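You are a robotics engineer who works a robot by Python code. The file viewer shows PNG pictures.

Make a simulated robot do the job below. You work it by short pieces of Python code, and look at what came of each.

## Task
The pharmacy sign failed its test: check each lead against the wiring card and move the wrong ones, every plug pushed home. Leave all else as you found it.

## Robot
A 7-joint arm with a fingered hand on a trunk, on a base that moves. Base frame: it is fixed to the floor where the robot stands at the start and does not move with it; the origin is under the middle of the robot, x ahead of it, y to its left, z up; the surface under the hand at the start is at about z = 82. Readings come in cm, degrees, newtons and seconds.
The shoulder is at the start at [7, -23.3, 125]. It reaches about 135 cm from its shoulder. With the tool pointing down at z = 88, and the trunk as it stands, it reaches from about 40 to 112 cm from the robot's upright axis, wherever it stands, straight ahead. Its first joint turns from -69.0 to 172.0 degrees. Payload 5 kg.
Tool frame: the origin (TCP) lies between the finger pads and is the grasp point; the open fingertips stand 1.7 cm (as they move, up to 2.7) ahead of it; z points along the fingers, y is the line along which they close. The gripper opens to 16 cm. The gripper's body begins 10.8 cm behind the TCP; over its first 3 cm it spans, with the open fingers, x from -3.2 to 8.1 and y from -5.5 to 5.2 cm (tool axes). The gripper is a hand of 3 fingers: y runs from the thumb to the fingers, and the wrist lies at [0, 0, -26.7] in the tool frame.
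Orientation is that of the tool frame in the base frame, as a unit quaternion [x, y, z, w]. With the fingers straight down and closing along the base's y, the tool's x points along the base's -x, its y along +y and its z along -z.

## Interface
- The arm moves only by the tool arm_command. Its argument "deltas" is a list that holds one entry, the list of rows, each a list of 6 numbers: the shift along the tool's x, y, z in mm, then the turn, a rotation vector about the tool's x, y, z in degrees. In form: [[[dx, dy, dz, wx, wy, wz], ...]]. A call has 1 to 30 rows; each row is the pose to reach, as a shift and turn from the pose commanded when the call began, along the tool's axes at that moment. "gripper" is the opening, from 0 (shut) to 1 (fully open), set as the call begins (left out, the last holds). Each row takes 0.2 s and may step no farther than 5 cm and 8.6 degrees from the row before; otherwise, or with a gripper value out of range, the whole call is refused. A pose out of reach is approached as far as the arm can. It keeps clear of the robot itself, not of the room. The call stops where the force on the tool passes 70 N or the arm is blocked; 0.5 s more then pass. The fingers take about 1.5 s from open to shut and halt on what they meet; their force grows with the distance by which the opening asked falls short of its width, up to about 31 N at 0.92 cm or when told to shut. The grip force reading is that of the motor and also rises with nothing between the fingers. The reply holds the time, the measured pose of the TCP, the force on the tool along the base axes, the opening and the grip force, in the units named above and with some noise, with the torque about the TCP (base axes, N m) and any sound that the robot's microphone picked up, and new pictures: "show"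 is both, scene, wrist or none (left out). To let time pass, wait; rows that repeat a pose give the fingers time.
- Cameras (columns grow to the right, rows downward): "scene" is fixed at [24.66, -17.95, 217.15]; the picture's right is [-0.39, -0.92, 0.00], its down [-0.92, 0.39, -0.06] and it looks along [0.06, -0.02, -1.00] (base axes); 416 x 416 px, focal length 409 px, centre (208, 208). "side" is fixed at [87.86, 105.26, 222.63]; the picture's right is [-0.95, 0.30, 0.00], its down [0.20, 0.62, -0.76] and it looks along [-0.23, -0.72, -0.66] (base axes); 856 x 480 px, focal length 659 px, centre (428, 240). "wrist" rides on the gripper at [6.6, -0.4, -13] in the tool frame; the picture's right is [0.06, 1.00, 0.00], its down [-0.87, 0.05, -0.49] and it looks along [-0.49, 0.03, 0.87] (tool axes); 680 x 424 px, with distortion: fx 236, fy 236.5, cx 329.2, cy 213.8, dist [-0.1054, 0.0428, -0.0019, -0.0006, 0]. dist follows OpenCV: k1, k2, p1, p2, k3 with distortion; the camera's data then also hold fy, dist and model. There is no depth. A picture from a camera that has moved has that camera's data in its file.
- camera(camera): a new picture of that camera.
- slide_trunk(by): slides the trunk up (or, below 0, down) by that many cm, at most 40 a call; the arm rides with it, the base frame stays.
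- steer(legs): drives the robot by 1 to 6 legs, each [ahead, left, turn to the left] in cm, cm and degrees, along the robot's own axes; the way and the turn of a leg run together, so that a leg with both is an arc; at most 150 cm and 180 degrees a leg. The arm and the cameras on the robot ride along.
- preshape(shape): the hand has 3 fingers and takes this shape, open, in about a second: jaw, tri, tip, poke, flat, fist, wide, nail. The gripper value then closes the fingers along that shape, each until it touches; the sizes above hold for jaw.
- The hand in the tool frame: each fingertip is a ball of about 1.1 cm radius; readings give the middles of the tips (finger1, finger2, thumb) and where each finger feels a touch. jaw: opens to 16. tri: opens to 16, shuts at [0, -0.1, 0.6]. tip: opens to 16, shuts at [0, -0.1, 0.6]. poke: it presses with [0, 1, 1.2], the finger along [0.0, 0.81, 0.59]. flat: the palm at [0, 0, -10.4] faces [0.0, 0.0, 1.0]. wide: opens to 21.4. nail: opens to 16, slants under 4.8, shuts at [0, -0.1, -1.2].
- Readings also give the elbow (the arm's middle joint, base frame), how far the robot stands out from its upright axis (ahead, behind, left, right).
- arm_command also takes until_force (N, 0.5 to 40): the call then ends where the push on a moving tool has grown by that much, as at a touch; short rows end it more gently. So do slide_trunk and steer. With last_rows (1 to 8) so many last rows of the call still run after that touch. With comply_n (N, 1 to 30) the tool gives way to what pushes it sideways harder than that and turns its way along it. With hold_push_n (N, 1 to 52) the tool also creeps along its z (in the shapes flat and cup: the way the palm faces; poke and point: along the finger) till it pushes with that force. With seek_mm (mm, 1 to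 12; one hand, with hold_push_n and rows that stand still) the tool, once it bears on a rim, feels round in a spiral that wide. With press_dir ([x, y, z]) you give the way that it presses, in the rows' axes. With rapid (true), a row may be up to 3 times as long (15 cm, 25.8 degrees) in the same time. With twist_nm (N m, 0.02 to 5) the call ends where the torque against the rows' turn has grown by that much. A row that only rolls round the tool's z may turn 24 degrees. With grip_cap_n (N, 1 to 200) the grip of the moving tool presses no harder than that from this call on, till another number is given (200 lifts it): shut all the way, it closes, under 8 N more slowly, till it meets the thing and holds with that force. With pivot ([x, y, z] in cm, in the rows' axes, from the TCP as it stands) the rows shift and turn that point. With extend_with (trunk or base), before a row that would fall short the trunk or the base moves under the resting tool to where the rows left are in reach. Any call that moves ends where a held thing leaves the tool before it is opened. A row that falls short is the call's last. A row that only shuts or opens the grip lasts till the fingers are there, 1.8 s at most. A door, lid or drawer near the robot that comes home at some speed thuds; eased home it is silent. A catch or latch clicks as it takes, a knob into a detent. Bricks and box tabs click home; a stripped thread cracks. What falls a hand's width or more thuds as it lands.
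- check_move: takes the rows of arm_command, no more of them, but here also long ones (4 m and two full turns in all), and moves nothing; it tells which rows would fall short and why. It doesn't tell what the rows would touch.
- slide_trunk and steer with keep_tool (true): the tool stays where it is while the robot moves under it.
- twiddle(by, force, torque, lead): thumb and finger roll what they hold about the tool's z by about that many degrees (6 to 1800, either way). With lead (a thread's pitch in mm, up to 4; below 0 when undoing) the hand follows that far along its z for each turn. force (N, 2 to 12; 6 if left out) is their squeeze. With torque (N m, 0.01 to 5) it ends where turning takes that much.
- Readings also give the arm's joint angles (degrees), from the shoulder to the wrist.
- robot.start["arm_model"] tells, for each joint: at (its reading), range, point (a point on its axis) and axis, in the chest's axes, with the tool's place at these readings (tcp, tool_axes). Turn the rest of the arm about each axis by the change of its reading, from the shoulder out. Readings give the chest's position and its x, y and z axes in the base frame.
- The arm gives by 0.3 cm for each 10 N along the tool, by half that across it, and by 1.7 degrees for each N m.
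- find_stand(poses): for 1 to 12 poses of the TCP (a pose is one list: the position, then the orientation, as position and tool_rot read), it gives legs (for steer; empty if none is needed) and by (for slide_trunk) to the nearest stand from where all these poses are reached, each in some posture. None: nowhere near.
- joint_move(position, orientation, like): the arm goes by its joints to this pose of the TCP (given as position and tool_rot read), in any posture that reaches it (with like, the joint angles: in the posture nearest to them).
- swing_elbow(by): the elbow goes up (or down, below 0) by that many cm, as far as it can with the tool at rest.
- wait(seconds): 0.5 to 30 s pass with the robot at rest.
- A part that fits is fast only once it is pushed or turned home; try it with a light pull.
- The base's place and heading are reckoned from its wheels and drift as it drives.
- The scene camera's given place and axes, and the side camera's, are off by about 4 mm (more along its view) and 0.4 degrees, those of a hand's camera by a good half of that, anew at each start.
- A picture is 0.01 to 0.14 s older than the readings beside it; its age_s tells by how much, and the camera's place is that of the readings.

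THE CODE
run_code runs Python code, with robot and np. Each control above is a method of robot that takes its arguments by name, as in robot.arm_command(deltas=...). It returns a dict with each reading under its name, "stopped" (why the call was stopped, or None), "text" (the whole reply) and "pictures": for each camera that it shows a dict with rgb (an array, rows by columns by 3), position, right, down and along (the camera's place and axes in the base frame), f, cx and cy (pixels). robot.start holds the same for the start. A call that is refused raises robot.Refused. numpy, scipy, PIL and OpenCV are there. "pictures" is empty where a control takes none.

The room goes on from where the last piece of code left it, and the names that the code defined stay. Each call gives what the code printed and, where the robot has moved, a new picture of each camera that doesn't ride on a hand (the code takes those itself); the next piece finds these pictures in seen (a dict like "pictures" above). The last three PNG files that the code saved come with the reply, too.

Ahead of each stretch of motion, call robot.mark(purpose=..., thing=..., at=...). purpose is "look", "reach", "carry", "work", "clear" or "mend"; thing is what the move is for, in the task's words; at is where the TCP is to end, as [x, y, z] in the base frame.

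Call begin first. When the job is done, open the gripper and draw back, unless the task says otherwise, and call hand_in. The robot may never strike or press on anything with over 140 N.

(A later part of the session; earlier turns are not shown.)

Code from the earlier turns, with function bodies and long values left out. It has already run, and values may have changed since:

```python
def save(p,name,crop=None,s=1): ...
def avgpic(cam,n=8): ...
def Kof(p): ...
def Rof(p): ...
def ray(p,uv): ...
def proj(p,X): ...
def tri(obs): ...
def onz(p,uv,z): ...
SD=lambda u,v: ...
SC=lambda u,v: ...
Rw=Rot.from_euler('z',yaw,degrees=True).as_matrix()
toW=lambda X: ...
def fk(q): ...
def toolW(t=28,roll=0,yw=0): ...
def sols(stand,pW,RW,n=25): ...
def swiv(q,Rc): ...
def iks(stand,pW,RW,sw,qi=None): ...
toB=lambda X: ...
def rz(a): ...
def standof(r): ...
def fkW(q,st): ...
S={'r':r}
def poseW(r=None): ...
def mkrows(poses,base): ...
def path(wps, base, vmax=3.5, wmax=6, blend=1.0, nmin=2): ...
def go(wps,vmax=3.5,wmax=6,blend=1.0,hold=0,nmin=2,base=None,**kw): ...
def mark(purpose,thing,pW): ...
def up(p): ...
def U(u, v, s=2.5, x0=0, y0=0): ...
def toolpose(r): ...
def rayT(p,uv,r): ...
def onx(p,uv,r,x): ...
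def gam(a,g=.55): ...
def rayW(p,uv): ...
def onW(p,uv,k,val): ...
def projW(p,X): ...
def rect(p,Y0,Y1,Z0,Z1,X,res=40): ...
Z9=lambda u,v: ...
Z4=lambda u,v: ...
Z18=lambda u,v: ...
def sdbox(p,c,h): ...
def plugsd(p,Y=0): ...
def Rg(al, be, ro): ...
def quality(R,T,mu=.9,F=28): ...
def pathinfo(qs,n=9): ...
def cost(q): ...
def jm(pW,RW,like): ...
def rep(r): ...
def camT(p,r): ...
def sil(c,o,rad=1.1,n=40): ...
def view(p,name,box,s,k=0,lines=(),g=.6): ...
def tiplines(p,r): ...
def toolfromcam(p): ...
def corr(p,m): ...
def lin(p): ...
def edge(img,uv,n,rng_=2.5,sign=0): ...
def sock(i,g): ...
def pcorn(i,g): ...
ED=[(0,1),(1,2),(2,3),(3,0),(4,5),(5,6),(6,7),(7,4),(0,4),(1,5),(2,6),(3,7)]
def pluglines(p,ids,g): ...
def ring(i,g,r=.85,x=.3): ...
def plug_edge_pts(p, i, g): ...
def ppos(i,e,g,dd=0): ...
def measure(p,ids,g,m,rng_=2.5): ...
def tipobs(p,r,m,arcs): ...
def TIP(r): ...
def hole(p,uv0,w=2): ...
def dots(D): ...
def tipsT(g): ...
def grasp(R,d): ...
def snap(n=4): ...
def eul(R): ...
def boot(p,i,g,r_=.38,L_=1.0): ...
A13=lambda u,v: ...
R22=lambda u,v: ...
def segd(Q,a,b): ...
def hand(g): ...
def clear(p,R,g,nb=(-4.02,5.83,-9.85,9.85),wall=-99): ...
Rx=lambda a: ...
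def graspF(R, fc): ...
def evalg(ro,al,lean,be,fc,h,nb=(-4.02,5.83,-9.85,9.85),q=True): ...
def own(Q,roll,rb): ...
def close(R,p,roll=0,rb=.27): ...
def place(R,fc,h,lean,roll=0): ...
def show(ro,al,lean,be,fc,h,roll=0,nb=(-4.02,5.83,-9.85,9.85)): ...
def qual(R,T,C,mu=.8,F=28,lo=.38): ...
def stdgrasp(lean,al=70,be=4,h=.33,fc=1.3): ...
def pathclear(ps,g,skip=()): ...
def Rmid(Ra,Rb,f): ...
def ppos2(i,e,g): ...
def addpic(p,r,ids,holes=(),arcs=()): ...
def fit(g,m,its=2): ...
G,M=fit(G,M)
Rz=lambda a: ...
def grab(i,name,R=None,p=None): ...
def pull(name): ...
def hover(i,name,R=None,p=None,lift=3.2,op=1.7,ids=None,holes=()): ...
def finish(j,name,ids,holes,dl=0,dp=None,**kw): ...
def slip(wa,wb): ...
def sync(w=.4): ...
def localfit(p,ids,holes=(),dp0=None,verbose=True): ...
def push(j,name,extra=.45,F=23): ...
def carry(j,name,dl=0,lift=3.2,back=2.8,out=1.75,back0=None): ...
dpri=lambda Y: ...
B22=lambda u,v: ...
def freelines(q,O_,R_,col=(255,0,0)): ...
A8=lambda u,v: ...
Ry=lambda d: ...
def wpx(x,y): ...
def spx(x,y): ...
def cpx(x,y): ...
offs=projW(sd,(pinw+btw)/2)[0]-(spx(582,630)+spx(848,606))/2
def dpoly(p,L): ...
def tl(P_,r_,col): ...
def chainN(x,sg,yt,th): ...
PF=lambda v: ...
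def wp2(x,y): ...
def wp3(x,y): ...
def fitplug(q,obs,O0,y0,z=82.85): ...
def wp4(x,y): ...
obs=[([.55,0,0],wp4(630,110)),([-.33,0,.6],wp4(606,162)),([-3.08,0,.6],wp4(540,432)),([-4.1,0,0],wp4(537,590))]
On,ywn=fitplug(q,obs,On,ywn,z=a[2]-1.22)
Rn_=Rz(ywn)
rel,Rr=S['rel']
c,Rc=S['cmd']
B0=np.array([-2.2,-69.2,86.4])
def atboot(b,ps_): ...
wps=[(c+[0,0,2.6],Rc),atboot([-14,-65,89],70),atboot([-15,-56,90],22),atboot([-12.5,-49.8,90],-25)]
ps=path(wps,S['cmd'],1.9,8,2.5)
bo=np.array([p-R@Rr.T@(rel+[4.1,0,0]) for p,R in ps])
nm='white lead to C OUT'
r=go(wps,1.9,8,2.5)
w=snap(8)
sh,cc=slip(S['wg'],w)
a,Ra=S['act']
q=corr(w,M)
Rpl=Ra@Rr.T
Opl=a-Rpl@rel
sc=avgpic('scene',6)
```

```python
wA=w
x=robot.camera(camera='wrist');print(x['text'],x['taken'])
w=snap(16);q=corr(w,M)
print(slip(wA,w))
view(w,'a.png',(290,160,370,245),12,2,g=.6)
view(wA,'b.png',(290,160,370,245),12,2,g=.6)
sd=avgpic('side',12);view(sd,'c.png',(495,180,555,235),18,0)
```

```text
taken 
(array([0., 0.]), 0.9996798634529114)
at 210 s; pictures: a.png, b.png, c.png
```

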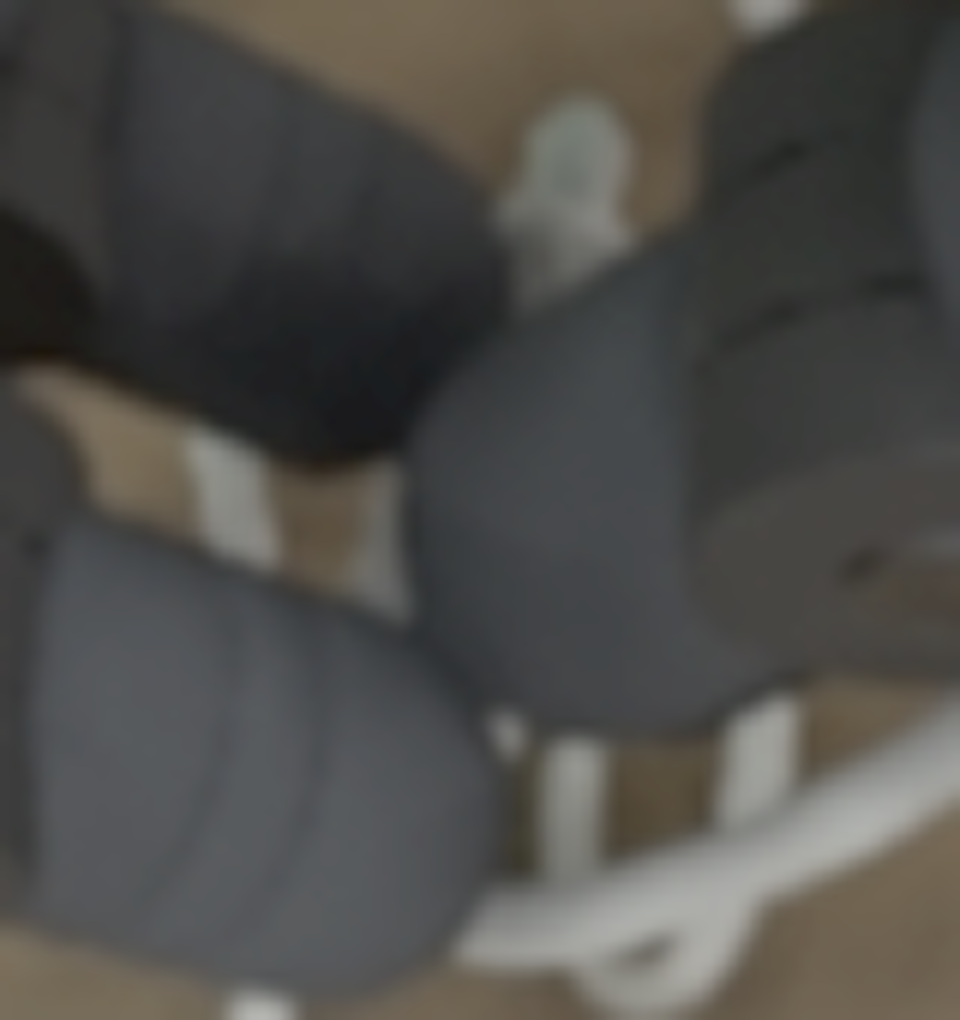

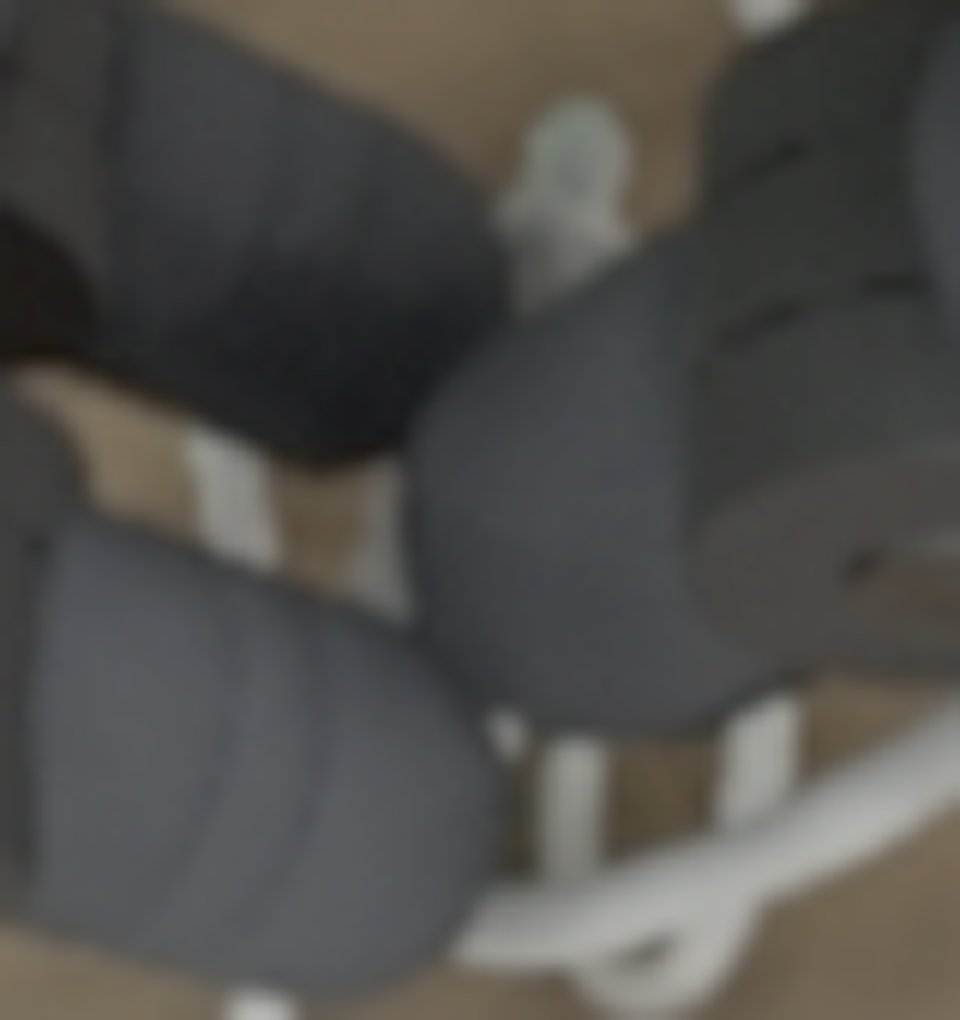

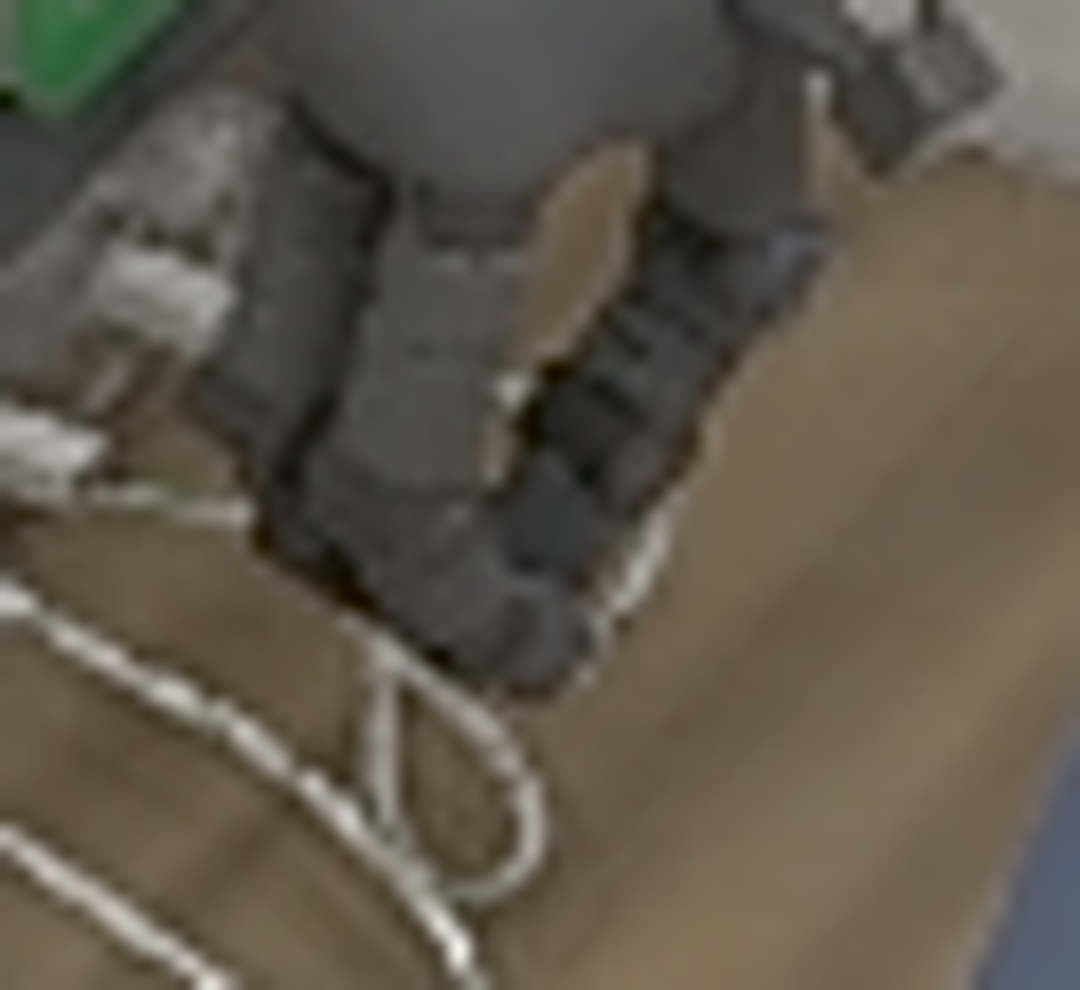

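```python
def wp5(x,y): return np.array([370-(x+.5)/12-.5,245-(y+.5)/12-.5])
a,Ra=S['act']
def rayTool(q,uv,zt):
    o,v=rayW(q,uv);a,Ra=S['act'];o=Ra.T@(o-a);v=Ra.T@v;return o+v*(zt-o[2])/v[2]
qg=corr(S['wg'],M);sa=S['act'];P_,R_=toolfromcam(S['wg']);S['act']=(toW(P_),Rw.T@R_)
print('old pin-ball centre',rayTool(qg,wp4(626,131),1.22).round(2),'model',(Rr.T@(np.array([.34,0,0])-rel)).round(2));S['act']=sa
for zt in (1.3,1.52,1.7): print(zt,rayTool(q,wp5(580,148),zt).round(2),rayTool(q,wp5(570,205),zt-.83).round(2),rayTool(q,wp5(358,590),zt+.08).round(2))
pinT=rayTool(q,wp5(580,148),1.52)
Rr2=Rx(0)@Ry(1.0)@Rr   # tool axes in the plug frame (nose 1 deg up in the hand)
rel2=np.array([.34,0,0])-Rr2@pinT;print(rel2.round(2))
Rpl=Ra@Rr2.T;Opl=a-Rpl@rel2
view(w,'a.png',(290,160,370,245),12,2,freelines(q,Opl,Rpl@Rx(38)),g=.6)
for lean,yz in ((0,0),(-1,-2),(-2,-2),(-3,-2)):
    Q=Rz(yz)@Ry(lean)@Rx(1)
    ps=[(sock(13,G)+Q@rel2+[-dx,0,0],Q@Rr2) for dx in (0,.3,1.5)]
    Pn,rad=hand(.2);b=np.array([sdbox(Pn[72:]@R.T+p-sock(13,G),np.array([4,0,8]),np.array([2.8,99,7]))-rad[72:] for p,R in ps]).min(1)
    print(lean,yz,pathclear(ps,.2,skip=(13,)).round(2).tolist(),b.round(2))
Q=Rz(-2)@Ry(-2)@Rx(1);Rt=Q@Rr2;tg=sock(13,G)+S['dp']+Q@rel2
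def atboot(b,ps_): return (np.array(b,float)+Rz(ps_)@Q@(rel2+[4.1,0,0]),Rz(ps_)@Rt)
wps=[atboot([-9.5,-55,89.9],-27),atboot([-7.2,-61.8,89.6],-17),(tg+[-2.7,0,1.9],Rz(-2)@Rt),(tg+[-1.6,0,0],Rt)]
ps=path(wps,S['cmd'],2.2,7,2);print(len(ps))
bo=np.array([p-R@Rr2.T@(rel2+[4.1,0,0]) for p,R in ps]);print(np.c_[bo,pathclear(ps,.2,skip=(13,))].round(1))
print(robot.check_move(deltas=[np.round(mkrows(ps,S['cmd']),3).tolist()])['text'])
```

```text
old pin-ball centre [-3.06 -0.35  1.22] model [-3.08 -0.3   1.25]
1.3 [-3.04 -0.35  1.3 ] [-2.08 -0.31  0.47] [-0.06  0.76  1.38]
1.52 [-3.19 -0.36  1.52] [-2.23 -0.31  0.69] [-0.17  0.78  1.6 ]
1.7 [-3.31 -0.36  1.7 ] [-2.34 -0.31  0.87] [-0.25  0.79  1.78]
[-2.85 -0.04  1.55]
0 0 [[4.16, 0.05, 0.66, 1.39, 7.59], [4.16, 0.35, 0.66, 1.27, 7.59], [4.16, 1.55, 0.66, 1.1, 7.59]] [-0.07  0.23  1.43]
-1 -2 [[4.11, 0.43, 0.6, 1.26, 7.67], [4.11, 0.73, 0.6, 1.23, 7.67], [4.11, 1.93, 0.6, 1.04, 7.67]] [0.32 0.62 1.82]
-2 -2 [[4.07, 0.57, 0.58, 1.21, 7.68], [4.07, 0.87, 0.58, 1.2, 7.68], [4.07, 2.07, 0.58, 1.02, 7.68]] [0.56 0.86 2.06]
-3 -2 [[4.02, 0.58, 0.55, 1.16, 7.68], [4.02, 0.88, 0.55, 1.16, 7.68], [4.02, 2.08, 0.56, 1.0, 7.68]] [0.8 1.1 2.3]
12
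[[-11.9 -50.8  89.6   7.5   9.4   7.7   6.8  20. ]
 [-11.3 -51.9  89.7   7.5   8.7   7.2   6.4  18.9]
 [-10.5 -53.2  89.8   7.6   7.9   6.5   5.7  17.6]
 [ -9.7 -54.8  89.9   7.7   7.1   5.9   5.2  16. ]
 [ -9.  -56.6  89.8   7.7   6.5   5.7   5.2  14.2]
 [ -8.3 -58.5  89.7   7.6   6.1   4.8   4.2  12.3]
 [ -7.7 -60.4  89.7   7.5   5.7   4.2   3.7  10.4]
 [ -6.8 -62.   89.3   7.2   5.    3.7   3.5   8.7]
 [ -6.  -62.5  88.9   6.7   4.2   3.    3.    8.2]
 [ -5.2 -63.   88.3   6.1   3.4   2.3   2.5   7.8]
 [ -4.4 -63.1  87.3   5.1   2.7   1.4   1.7   7.7]
 [ -3.9 -63.2  86.4   4.2   2.3   0.7   1.1   7.7]]
every row is in reach
fingertips at the last pose, as now bent (base frame): [[4.4, -57.2, 87.4], [6.6, -59.2, 87.4], [4.4, -59.3, 87.7]]
at 210 s; pictures: scene, side, a.png
```

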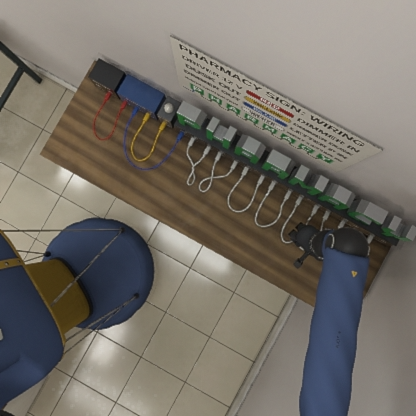

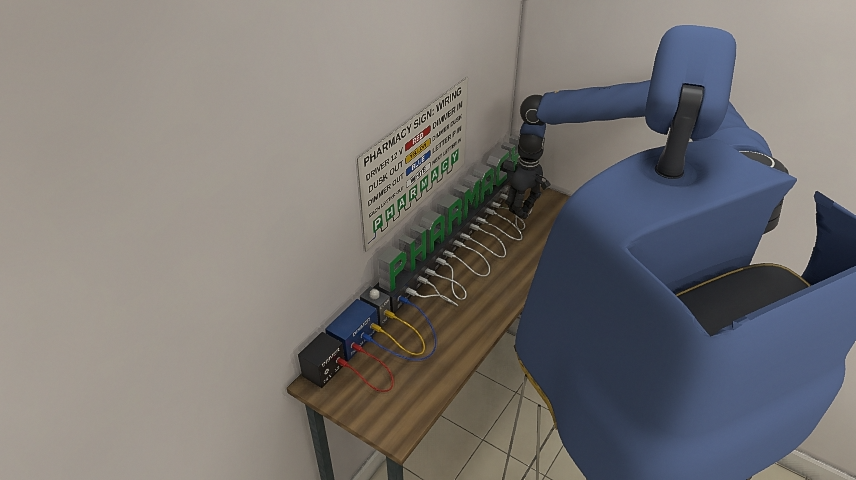

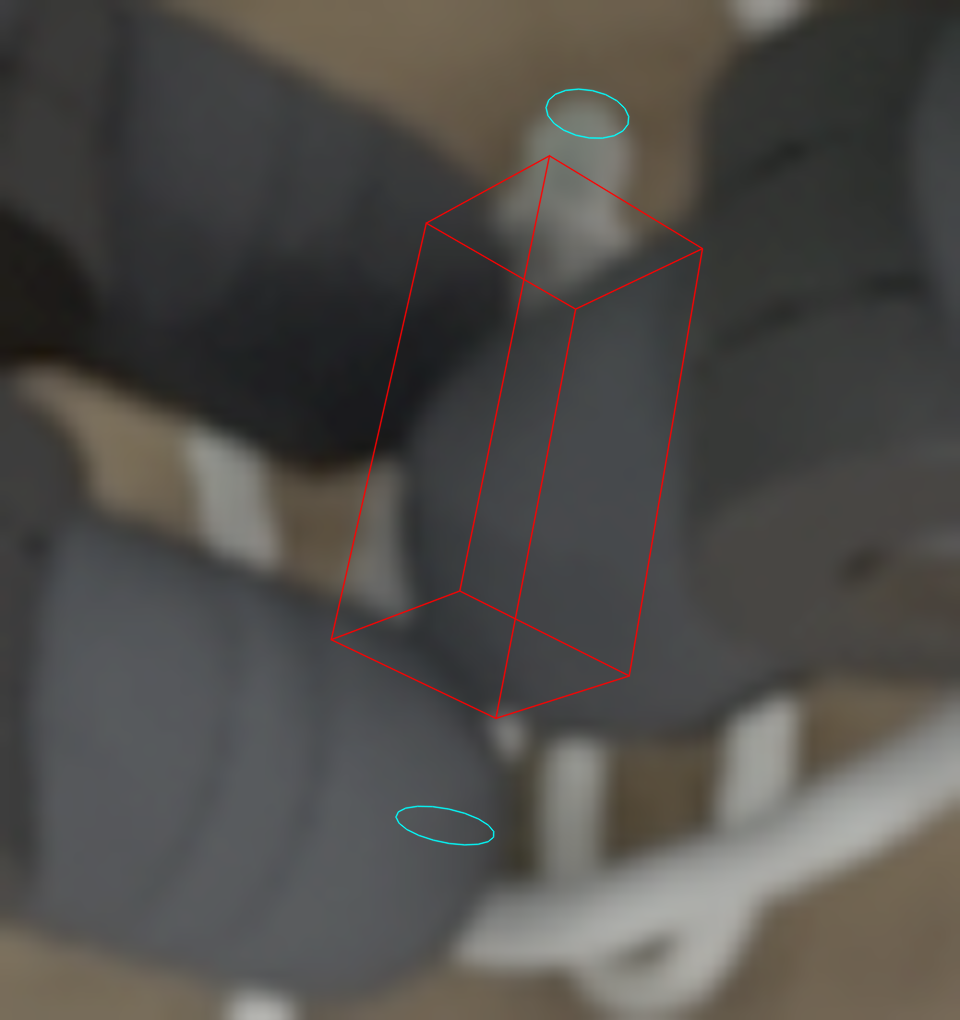

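```python
Q=Rz(-1)@Ry(-1.5)@Rx(.5);Rt=Q@Rr2;tg=sock(13,G)+S['dp']+Q@rel2
wps=[atboot([-9.5,-55,89.9],-28),atboot([-7.2,-61.8,89.6],-18),(tg+[-2.7,0,1.9],Rz(-2)@Rt),(tg+[-1.6,0,0],Rt)]
wB=w
mark('carry',nm,wps[-1][0])
r=go(wps,2.2,7,2)
w=snap(8);sync();print('slip',slip(wB,w))
a,Ra=S['act'];q=corr(w,M);Rpl=Ra@Rr2.T;Opl=a-Rpl@rel2
g=G.copy();g[:3]+=S['dp']
view(w,'a.png',(290,160,370,260),10,2,freelines(q,Opl,Rpl@Rx(38))+[(projW(q,ring(13,g)),(0,255,0))],g=.6)
view(w,'b.png',(290,160,370,260),10,2,g=.6)
view(w,'c.png',(0,0,680,424),2,2)
```

```text
t 212.7 stop None p [ -2.52 -63.51  88.  ] al/be/ro [ 88.8  -0.2 173.7] F [ 0.3 -0.2  0.8] M [-0.01 -0.01 -0.02] open 0.21 grip 14.7 elb [-43. -54. 141.] q [80, 31, -107, 55, -66, 5, -9] tips [[1.5, 0.83, 0.48], [-1.52, 1.02, 0.58], [0.0, -0.68, 0.19]]
   > touch: [[1.04, 0.51, 1.58], [-1.05, 0.57, 1.49], [-0.21, -0.34, 1.12]]
   act-cmd [ 0.03 -0.28 -0.06] [-0.3 -0.1 -0.1]
slip (array([-0.4, -0.2]), 0.7770715355873108)
at 213 s; pictures: scene, side, a.png, b.png, c.png
```

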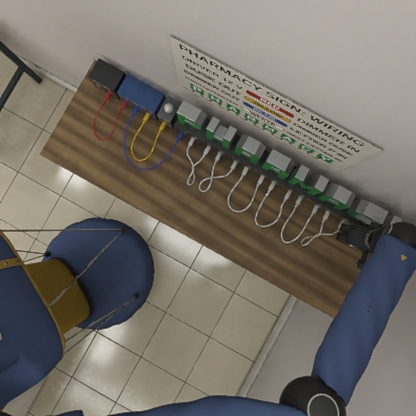

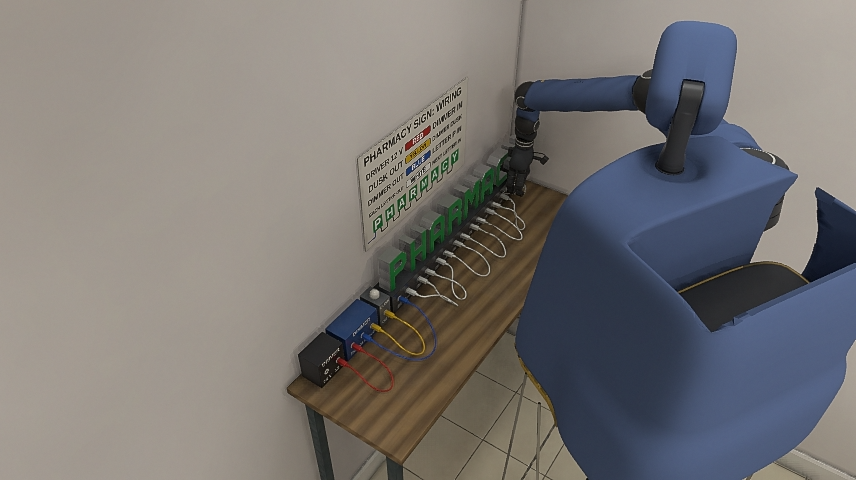

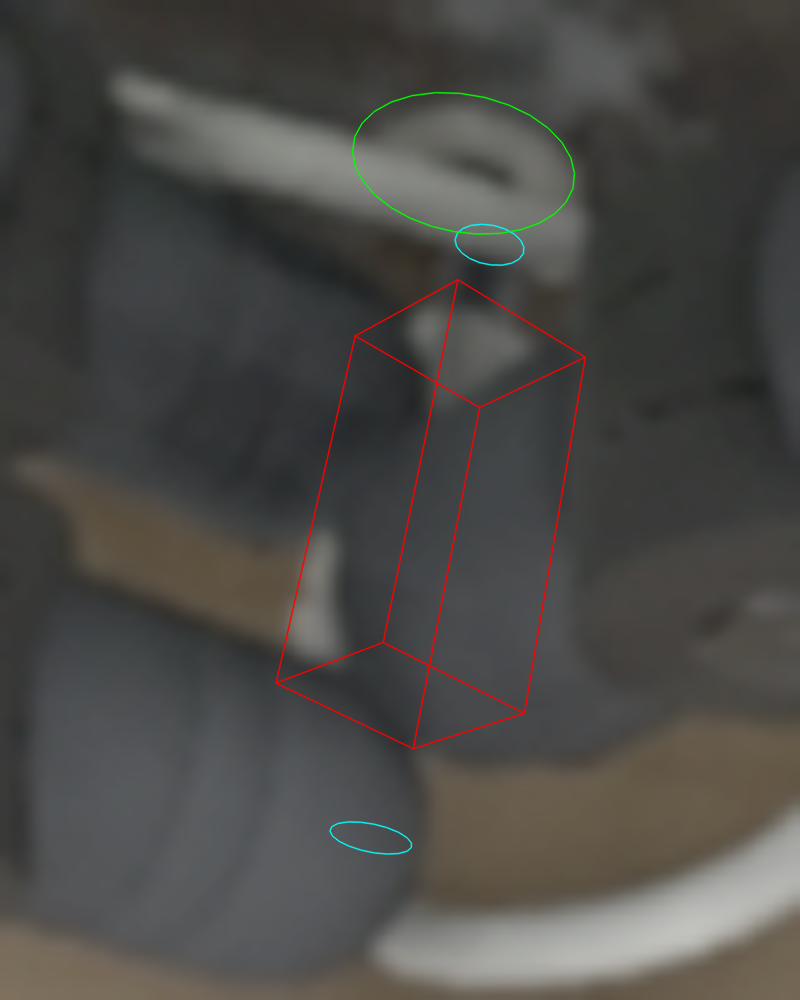

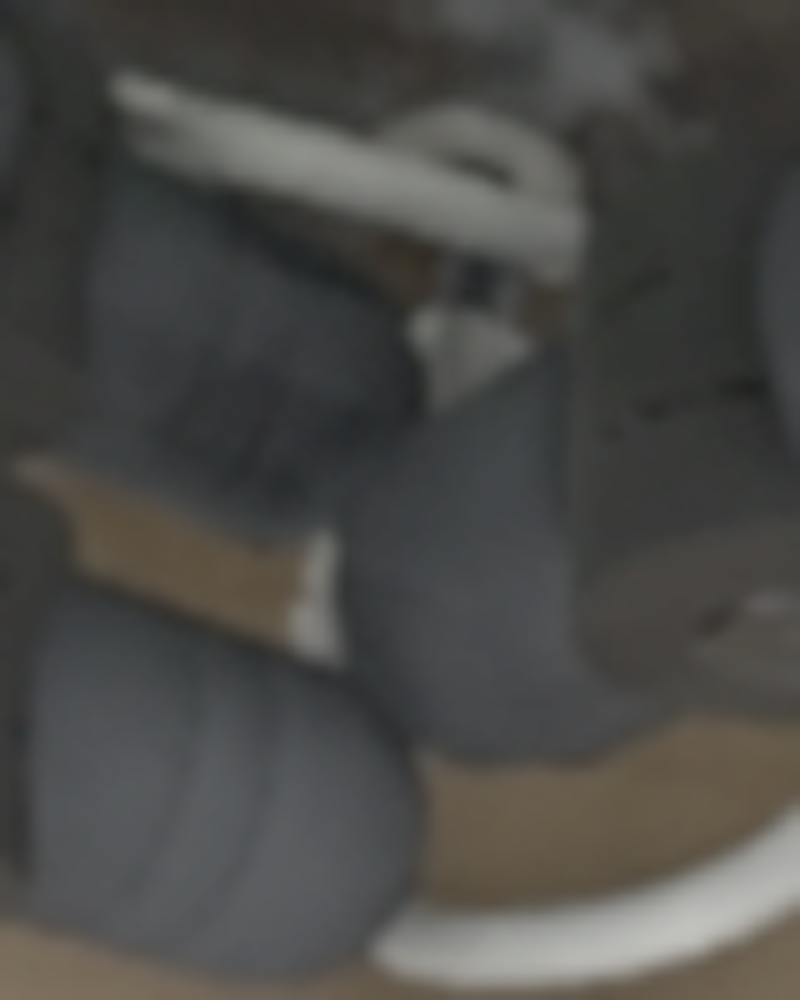

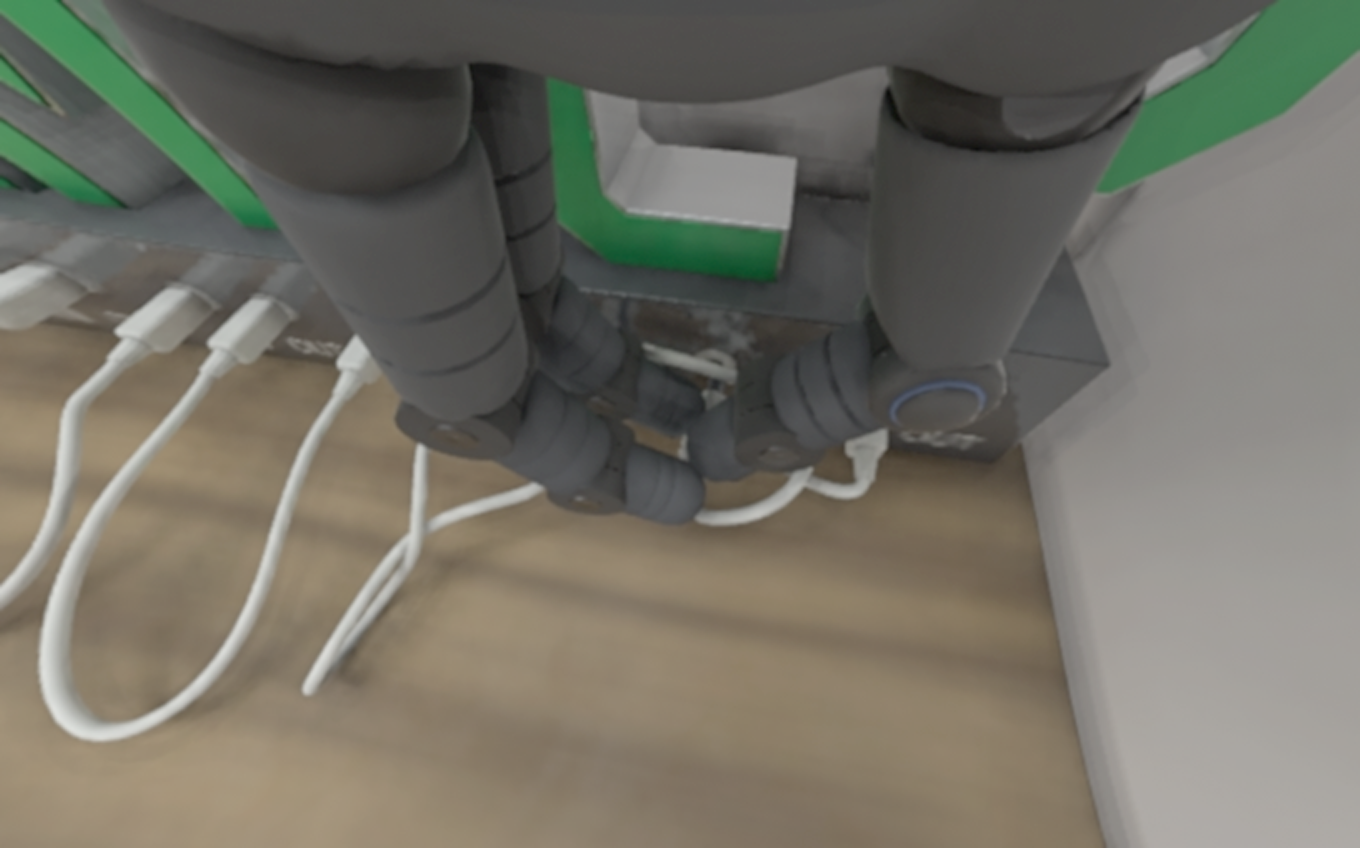

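```python
sd=avgpic('side',16);view(sd,'a.png',(490,168,540,213),22,0,g=.6)
sc=avgpic('scene',16);view(sc,'b.png',(325,205,385,260),18,0,g=.6)
w=snap(20);q=corr(w,M);view(w,'c.png',(215,150,420,270),7,2,g=.45)
# width of the strands across
g_=w['rgb'].astype(np.float32).mean(2)
for x in (350,345,340,335,330,325,320,315): print(x,g_[232:256,x][::-1].round().astype(int).tolist())
for x in (325,320,315,310): print(x,g_[156:176,x][::-1].round().astype(int).tolist())
```

```text
350 [21, 22, 23, 23, 25, 40, 58, 67, 64, 60, 56, 53, 45, 32, 20, 15, 16, 19, 21, 23, 25, 27, 27, 26]
345 [20, 20, 21, 21, 21, 22, 39, 65, 81, 87, 86, 82, 75, 59, 35, 18, 13, 12, 12, 13, 15, 19, 22, 25]
340 [18, 19, 20, 22, 23, 23, 22, 31, 56, 81, 96, 98, 93, 84, 66, 41, 22, 19, 18, 15, 13, 12, 12, 15]
335 [16, 17, 18, 20, 22, 23, 23, 23, 28, 48, 74, 92, 96, 92, 84, 72, 53, 34, 24, 22, 21, 17, 14, 12]
330 [18, 19, 21, 23, 23, 23, 24, 30, 41, 50, 58, 71, 85, 91, 89, 80, 69, 56, 36, 20, 16, 17, 18, 19]
325 [21, 20, 19, 20, 20, 25, 37, 53, 59, 58, 53, 46, 51, 72, 86, 86, 79, 72, 63, 49, 31, 23, 24, 24]
320 [27, 23, 22, 24, 27, 30, 32, 43, 57, 64, 61, 52, 37, 29, 48, 71, 78, 76, 71, 63, 51, 37, 22, 17]
315 [33, 32, 32, 33, 34, 35, 34, 32, 32, 39, 51, 59, 62, 63, 62, 61, 65, 70, 70, 65, 58, 51, 47, 43]
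325 [43, 43, 42, 39, 37, 36, 40, 55, 74, 89, 100, 110, 114, 99, 70, 49, 44, 46, 47, 50]
320 [46, 45, 44, 42, 39, 38, 42, 64, 92, 111, 122, 129, 131, 118, 86, 54, 43, 45, 47, 49]
315 [45, 44, 42, 41, 40, 40, 50, 76, 105, 123, 134, 141, 138, 117, 81, 50, 43, 45, 47, 49]
310 [44, 43, 42, 41, 39, 46, 72, 104, 126, 138, 146, 151, 140, 102, 59, 43, 44, 45, 48, 49]
at 213 s; pictures: a.png, b.png, c.png
```

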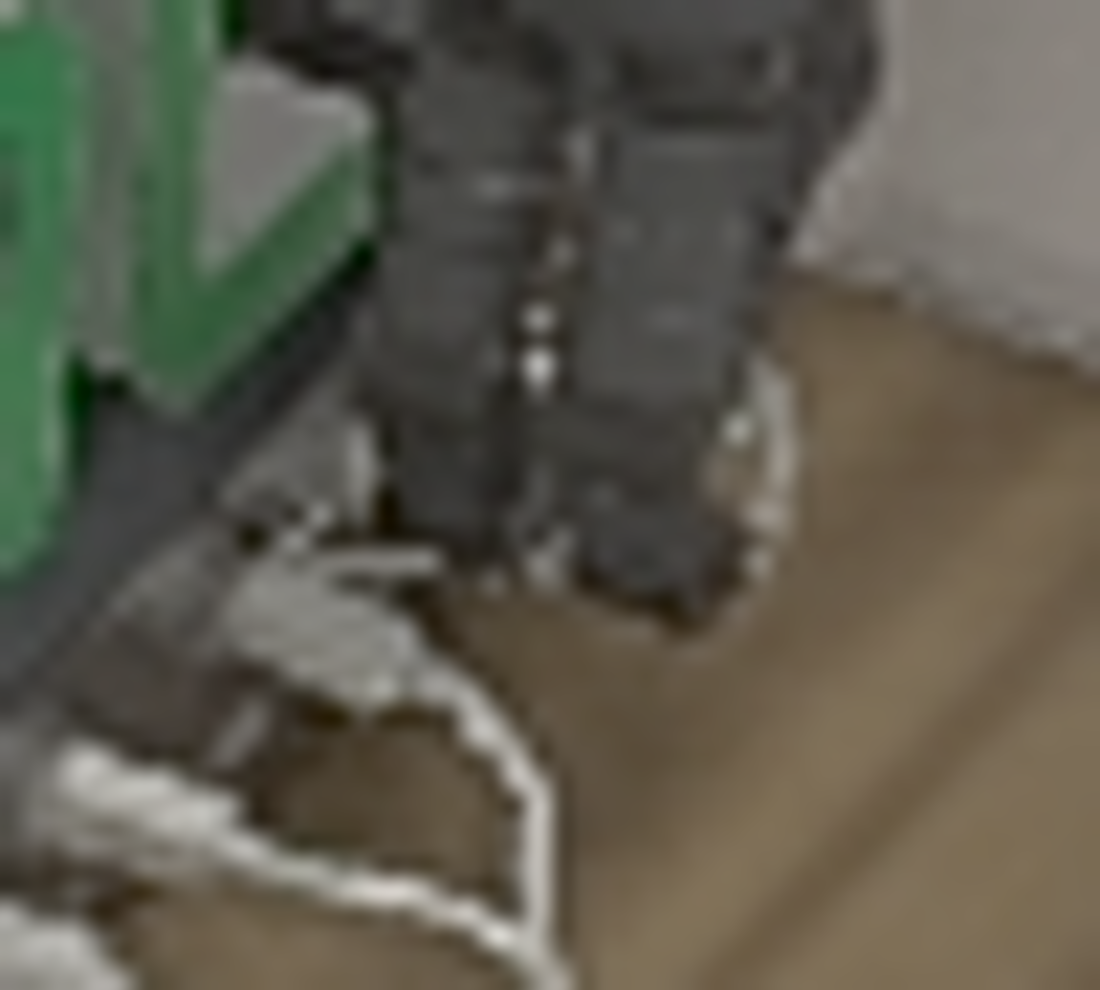

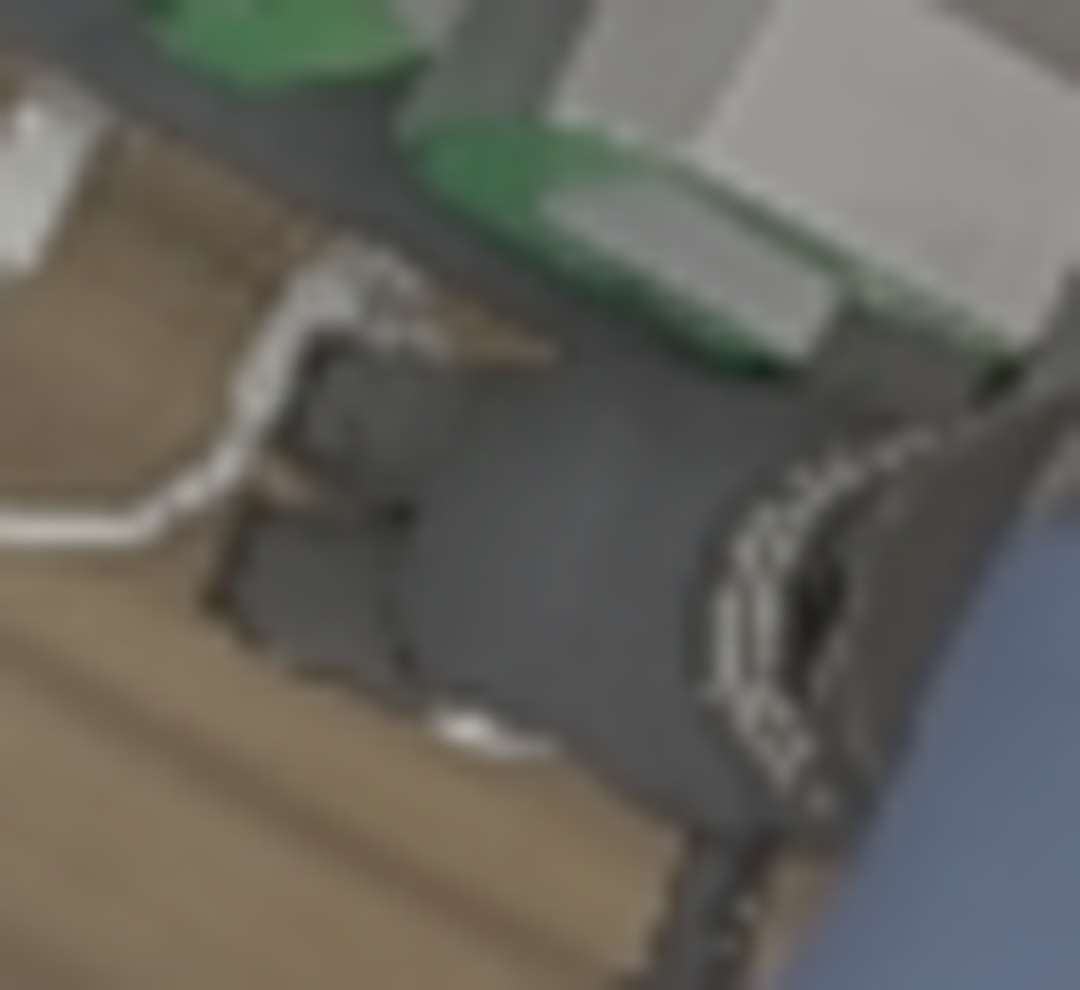

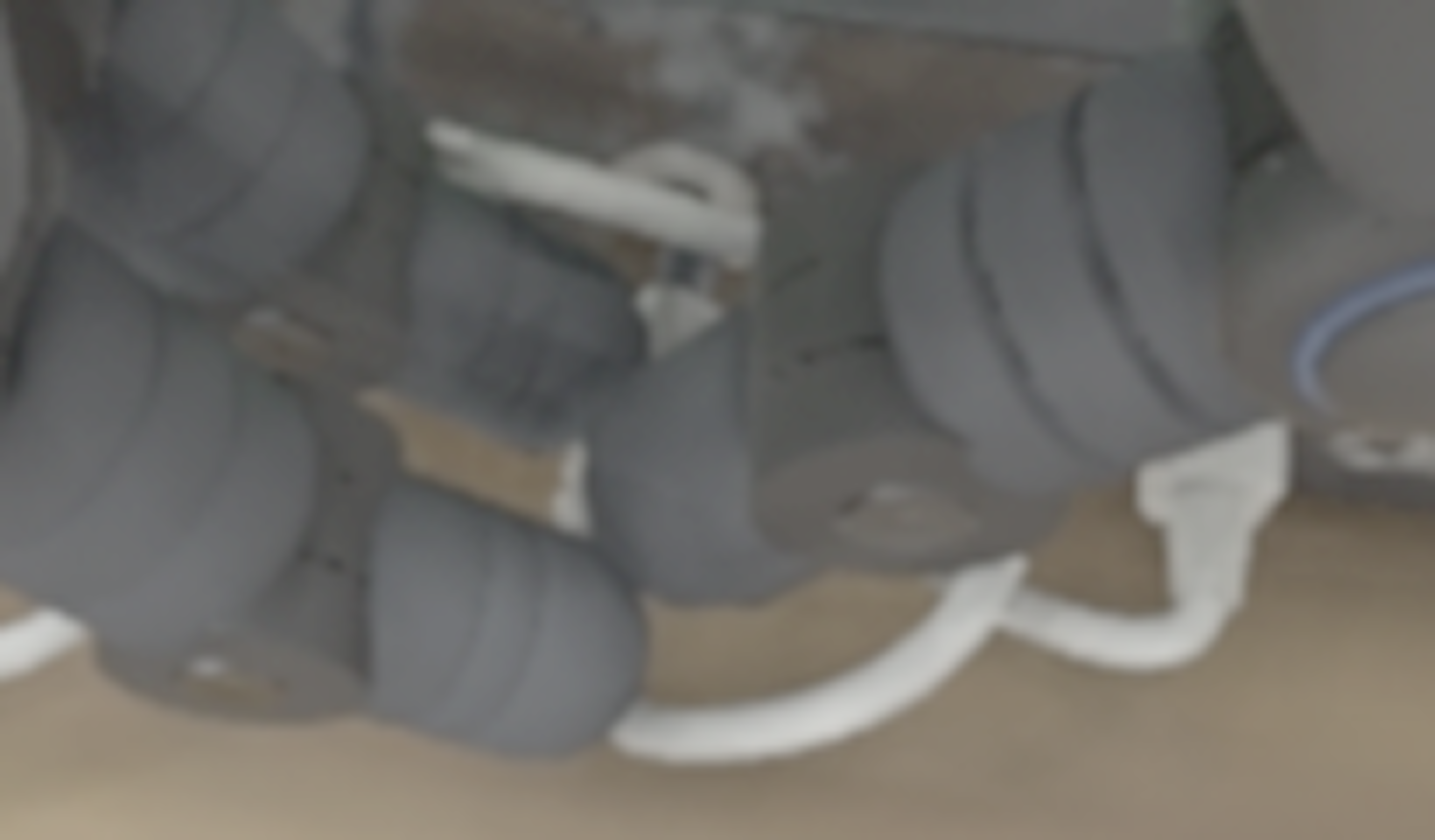

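```python
g=G.copy();g[:3]+=S['dp']
off=np.array([-3.1,-.22]);off=offs.copy()
def ps_(X): return projW(sd,X)-off
L=[]
for i in (11,12):
    uv=ps_(pcorn(i,g));L+=[(uv[list(e)],(255,0,0)) for e in ED]
L.append((ps_(ring(13,g)),(0,255,0)))
s13=sock(13,g)
for uv,col in (((357.5,251.3),(255,255,0)),((350,247.5),(255,0,255)),((340,244.3),(0,255,255)),((357,245.5),(0,128,255))):
    X=np.array([onW(q,np.array(uv),2,s13[2]+dz) for dz in (-3,-2,-1,0,1,2,3)])
    print(uv,(X-s13).round(1).tolist())
    L.append((ps_(X),col));L+=[(ps_(x_),col) for x_ in X]
view(sd,'a.png',(494,178,524,206),36,0,L,g=.6)
view(sd,'b.png',(494,178,524,206),36,0,g=.6)
```

```text
(357.5, 251.3) [[2.5, 3.6, -3.0], [1.7, 3.3, -2.0], [0.9, 3.0, -1.0], [0.1, 2.8, 0.0], [-0.7, 2.5, 1.0], [-1.5, 2.2, 2.0], [-2.3, 1.9, 3.0]]
(350, 247.5) [[2.1, 2.8, -3.0], [1.4, 2.6, -2.0], [0.6, 2.3, -1.0], [-0.2, 2.1, 0.0], [-1.0, 1.9, 1.0], [-1.8, 1.6, 2.0], [-2.5, 1.4, 3.0]]
(340, 244.3) [[1.9, 1.8, -3.0], [1.2, 1.6, -2.0], [0.4, 1.5, -1.0], [-0.4, 1.3, 0.0], [-1.1, 1.1, 1.0], [-1.9, 0.9, 2.0], [-2.7, 0.7, 3.0]]
(357, 245.5) [[1.8, 3.4, -3.0], [1.0, 3.1, -2.0], [0.3, 2.9, -1.0], [-0.5, 2.6, 0.0], [-1.2, 2.3, 1.0], [-2.0, 2.0, 2.0], [-2.8, 1.8, 3.0]]
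at 213 s; pictures: a.png, b.png
```

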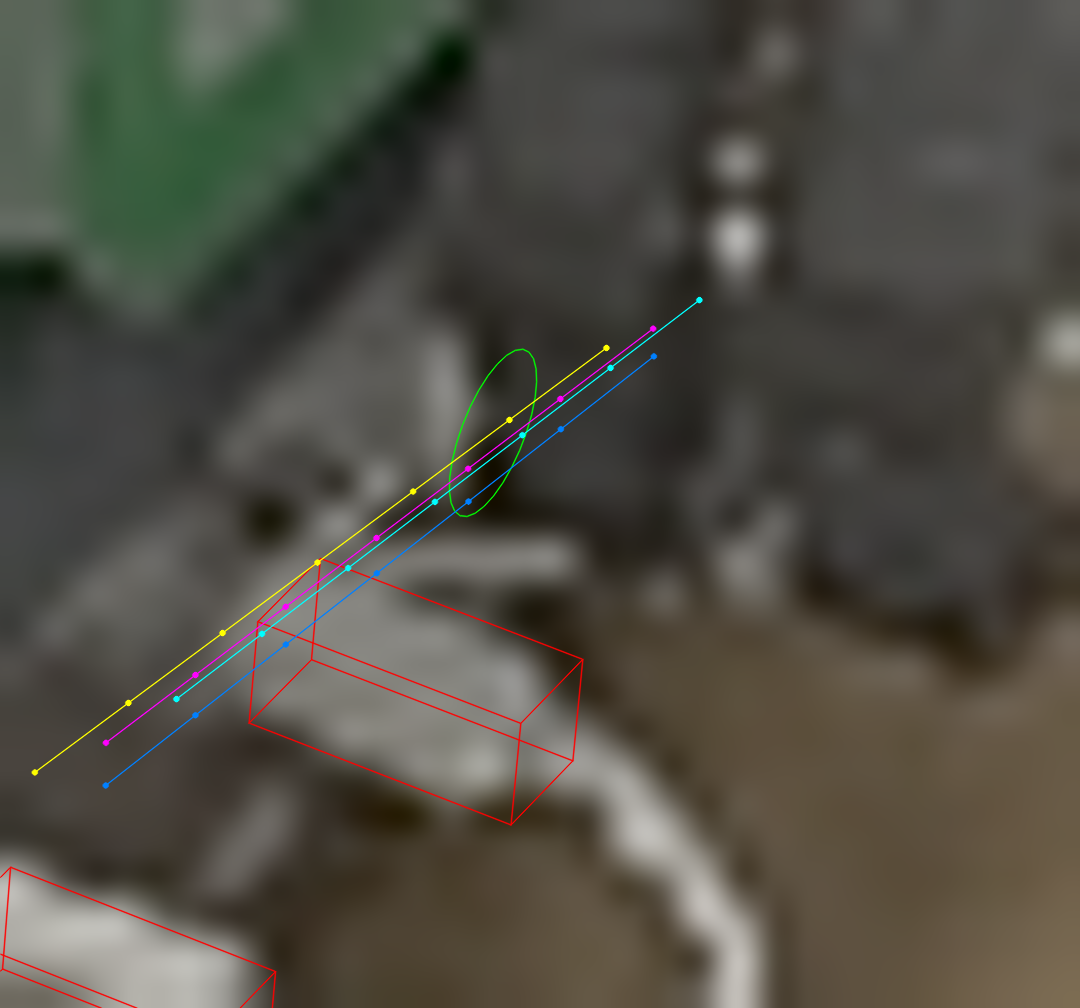

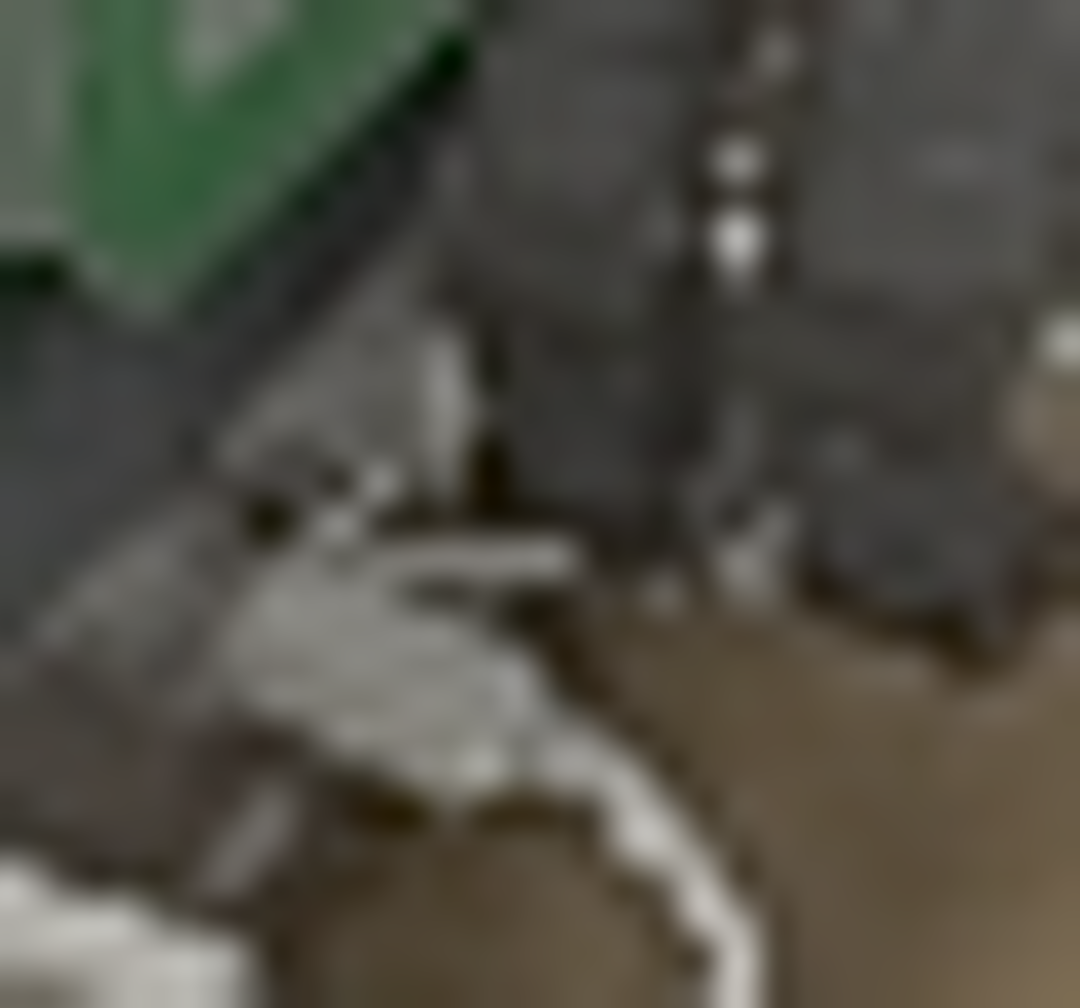

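```python
c,Rc=S['cmd'];tg=sock(13,G)+S['dp']+Q@rel2
wps=[(tg+[-4,-.7,0],Rt),(tg+[-6.2,-1.4,-1.2],Rt),(tg+[-6.6,-1.5,-2.8],Rt)]
ps=path(wps,S['cmd'],1.2,6,1.5);print(pathclear(ps,.2,skip=(13,)).round(1))
wB=w
mark('mend',nm,wps[-1][0])
r=go(wps,1.2,6,1.5)
w=snap(8);sync();print('slip',slip(wB,w))
view(w,'c.png',(120,110,520,330),3,2,g=.55)
sd=avgpic('side',12);view(sd,'a.png',(490,168,550,218),18,0,g=.6)
sc=avgpic('scene',12);view(sc,'b.png',(320,205,385,270),16,0,g=.6)
```

```text
[[4.2 2.7 1.  1.2 7.5]
 [4.2 3.5 1.5 1.4 7.3]
 [4.1 4.4 2.2 1.8 7.1]
 [3.8 5.3 3.  2.4 6.8]
 [3.3 6.1 3.7 2.8 6.6]
 [2.7 6.8 4.2 3.2 6.4]
 [2.  7.  4.4 3.3 6.3]
 [1.4 7.2 4.5 3.3 6.3]]
t 214.7 stop None p [ -7.65 -64.78  85.15] al/be/ro [  88.9   10.4 -175.7] F [-0.2  0.8  0.8] M [-0.   -0.02  0.  ] open 0.21 grip 14.6 elb [-47. -57. 140.] q [78, 36, -106, 60, -64, 3, -9] tips [[1.5, 0.83, 0.48], [-1.52, 1.02, 0.58], [0.0, -0.68, 0.19]]
   > touch: [[1.02, 0.49, 1.48], [-1.17, 0.47, 1.47], [-0.16, -0.3, 1.11]]
   act-cmd [-0.05 -0.02 -0.  ] [ 0.1  0.1 -0.1]
slip (array([-0.2, -0.4]), 0.8680687546730042)
at 215 s; pictures: scene, side, c.png, a.png, b.png
```

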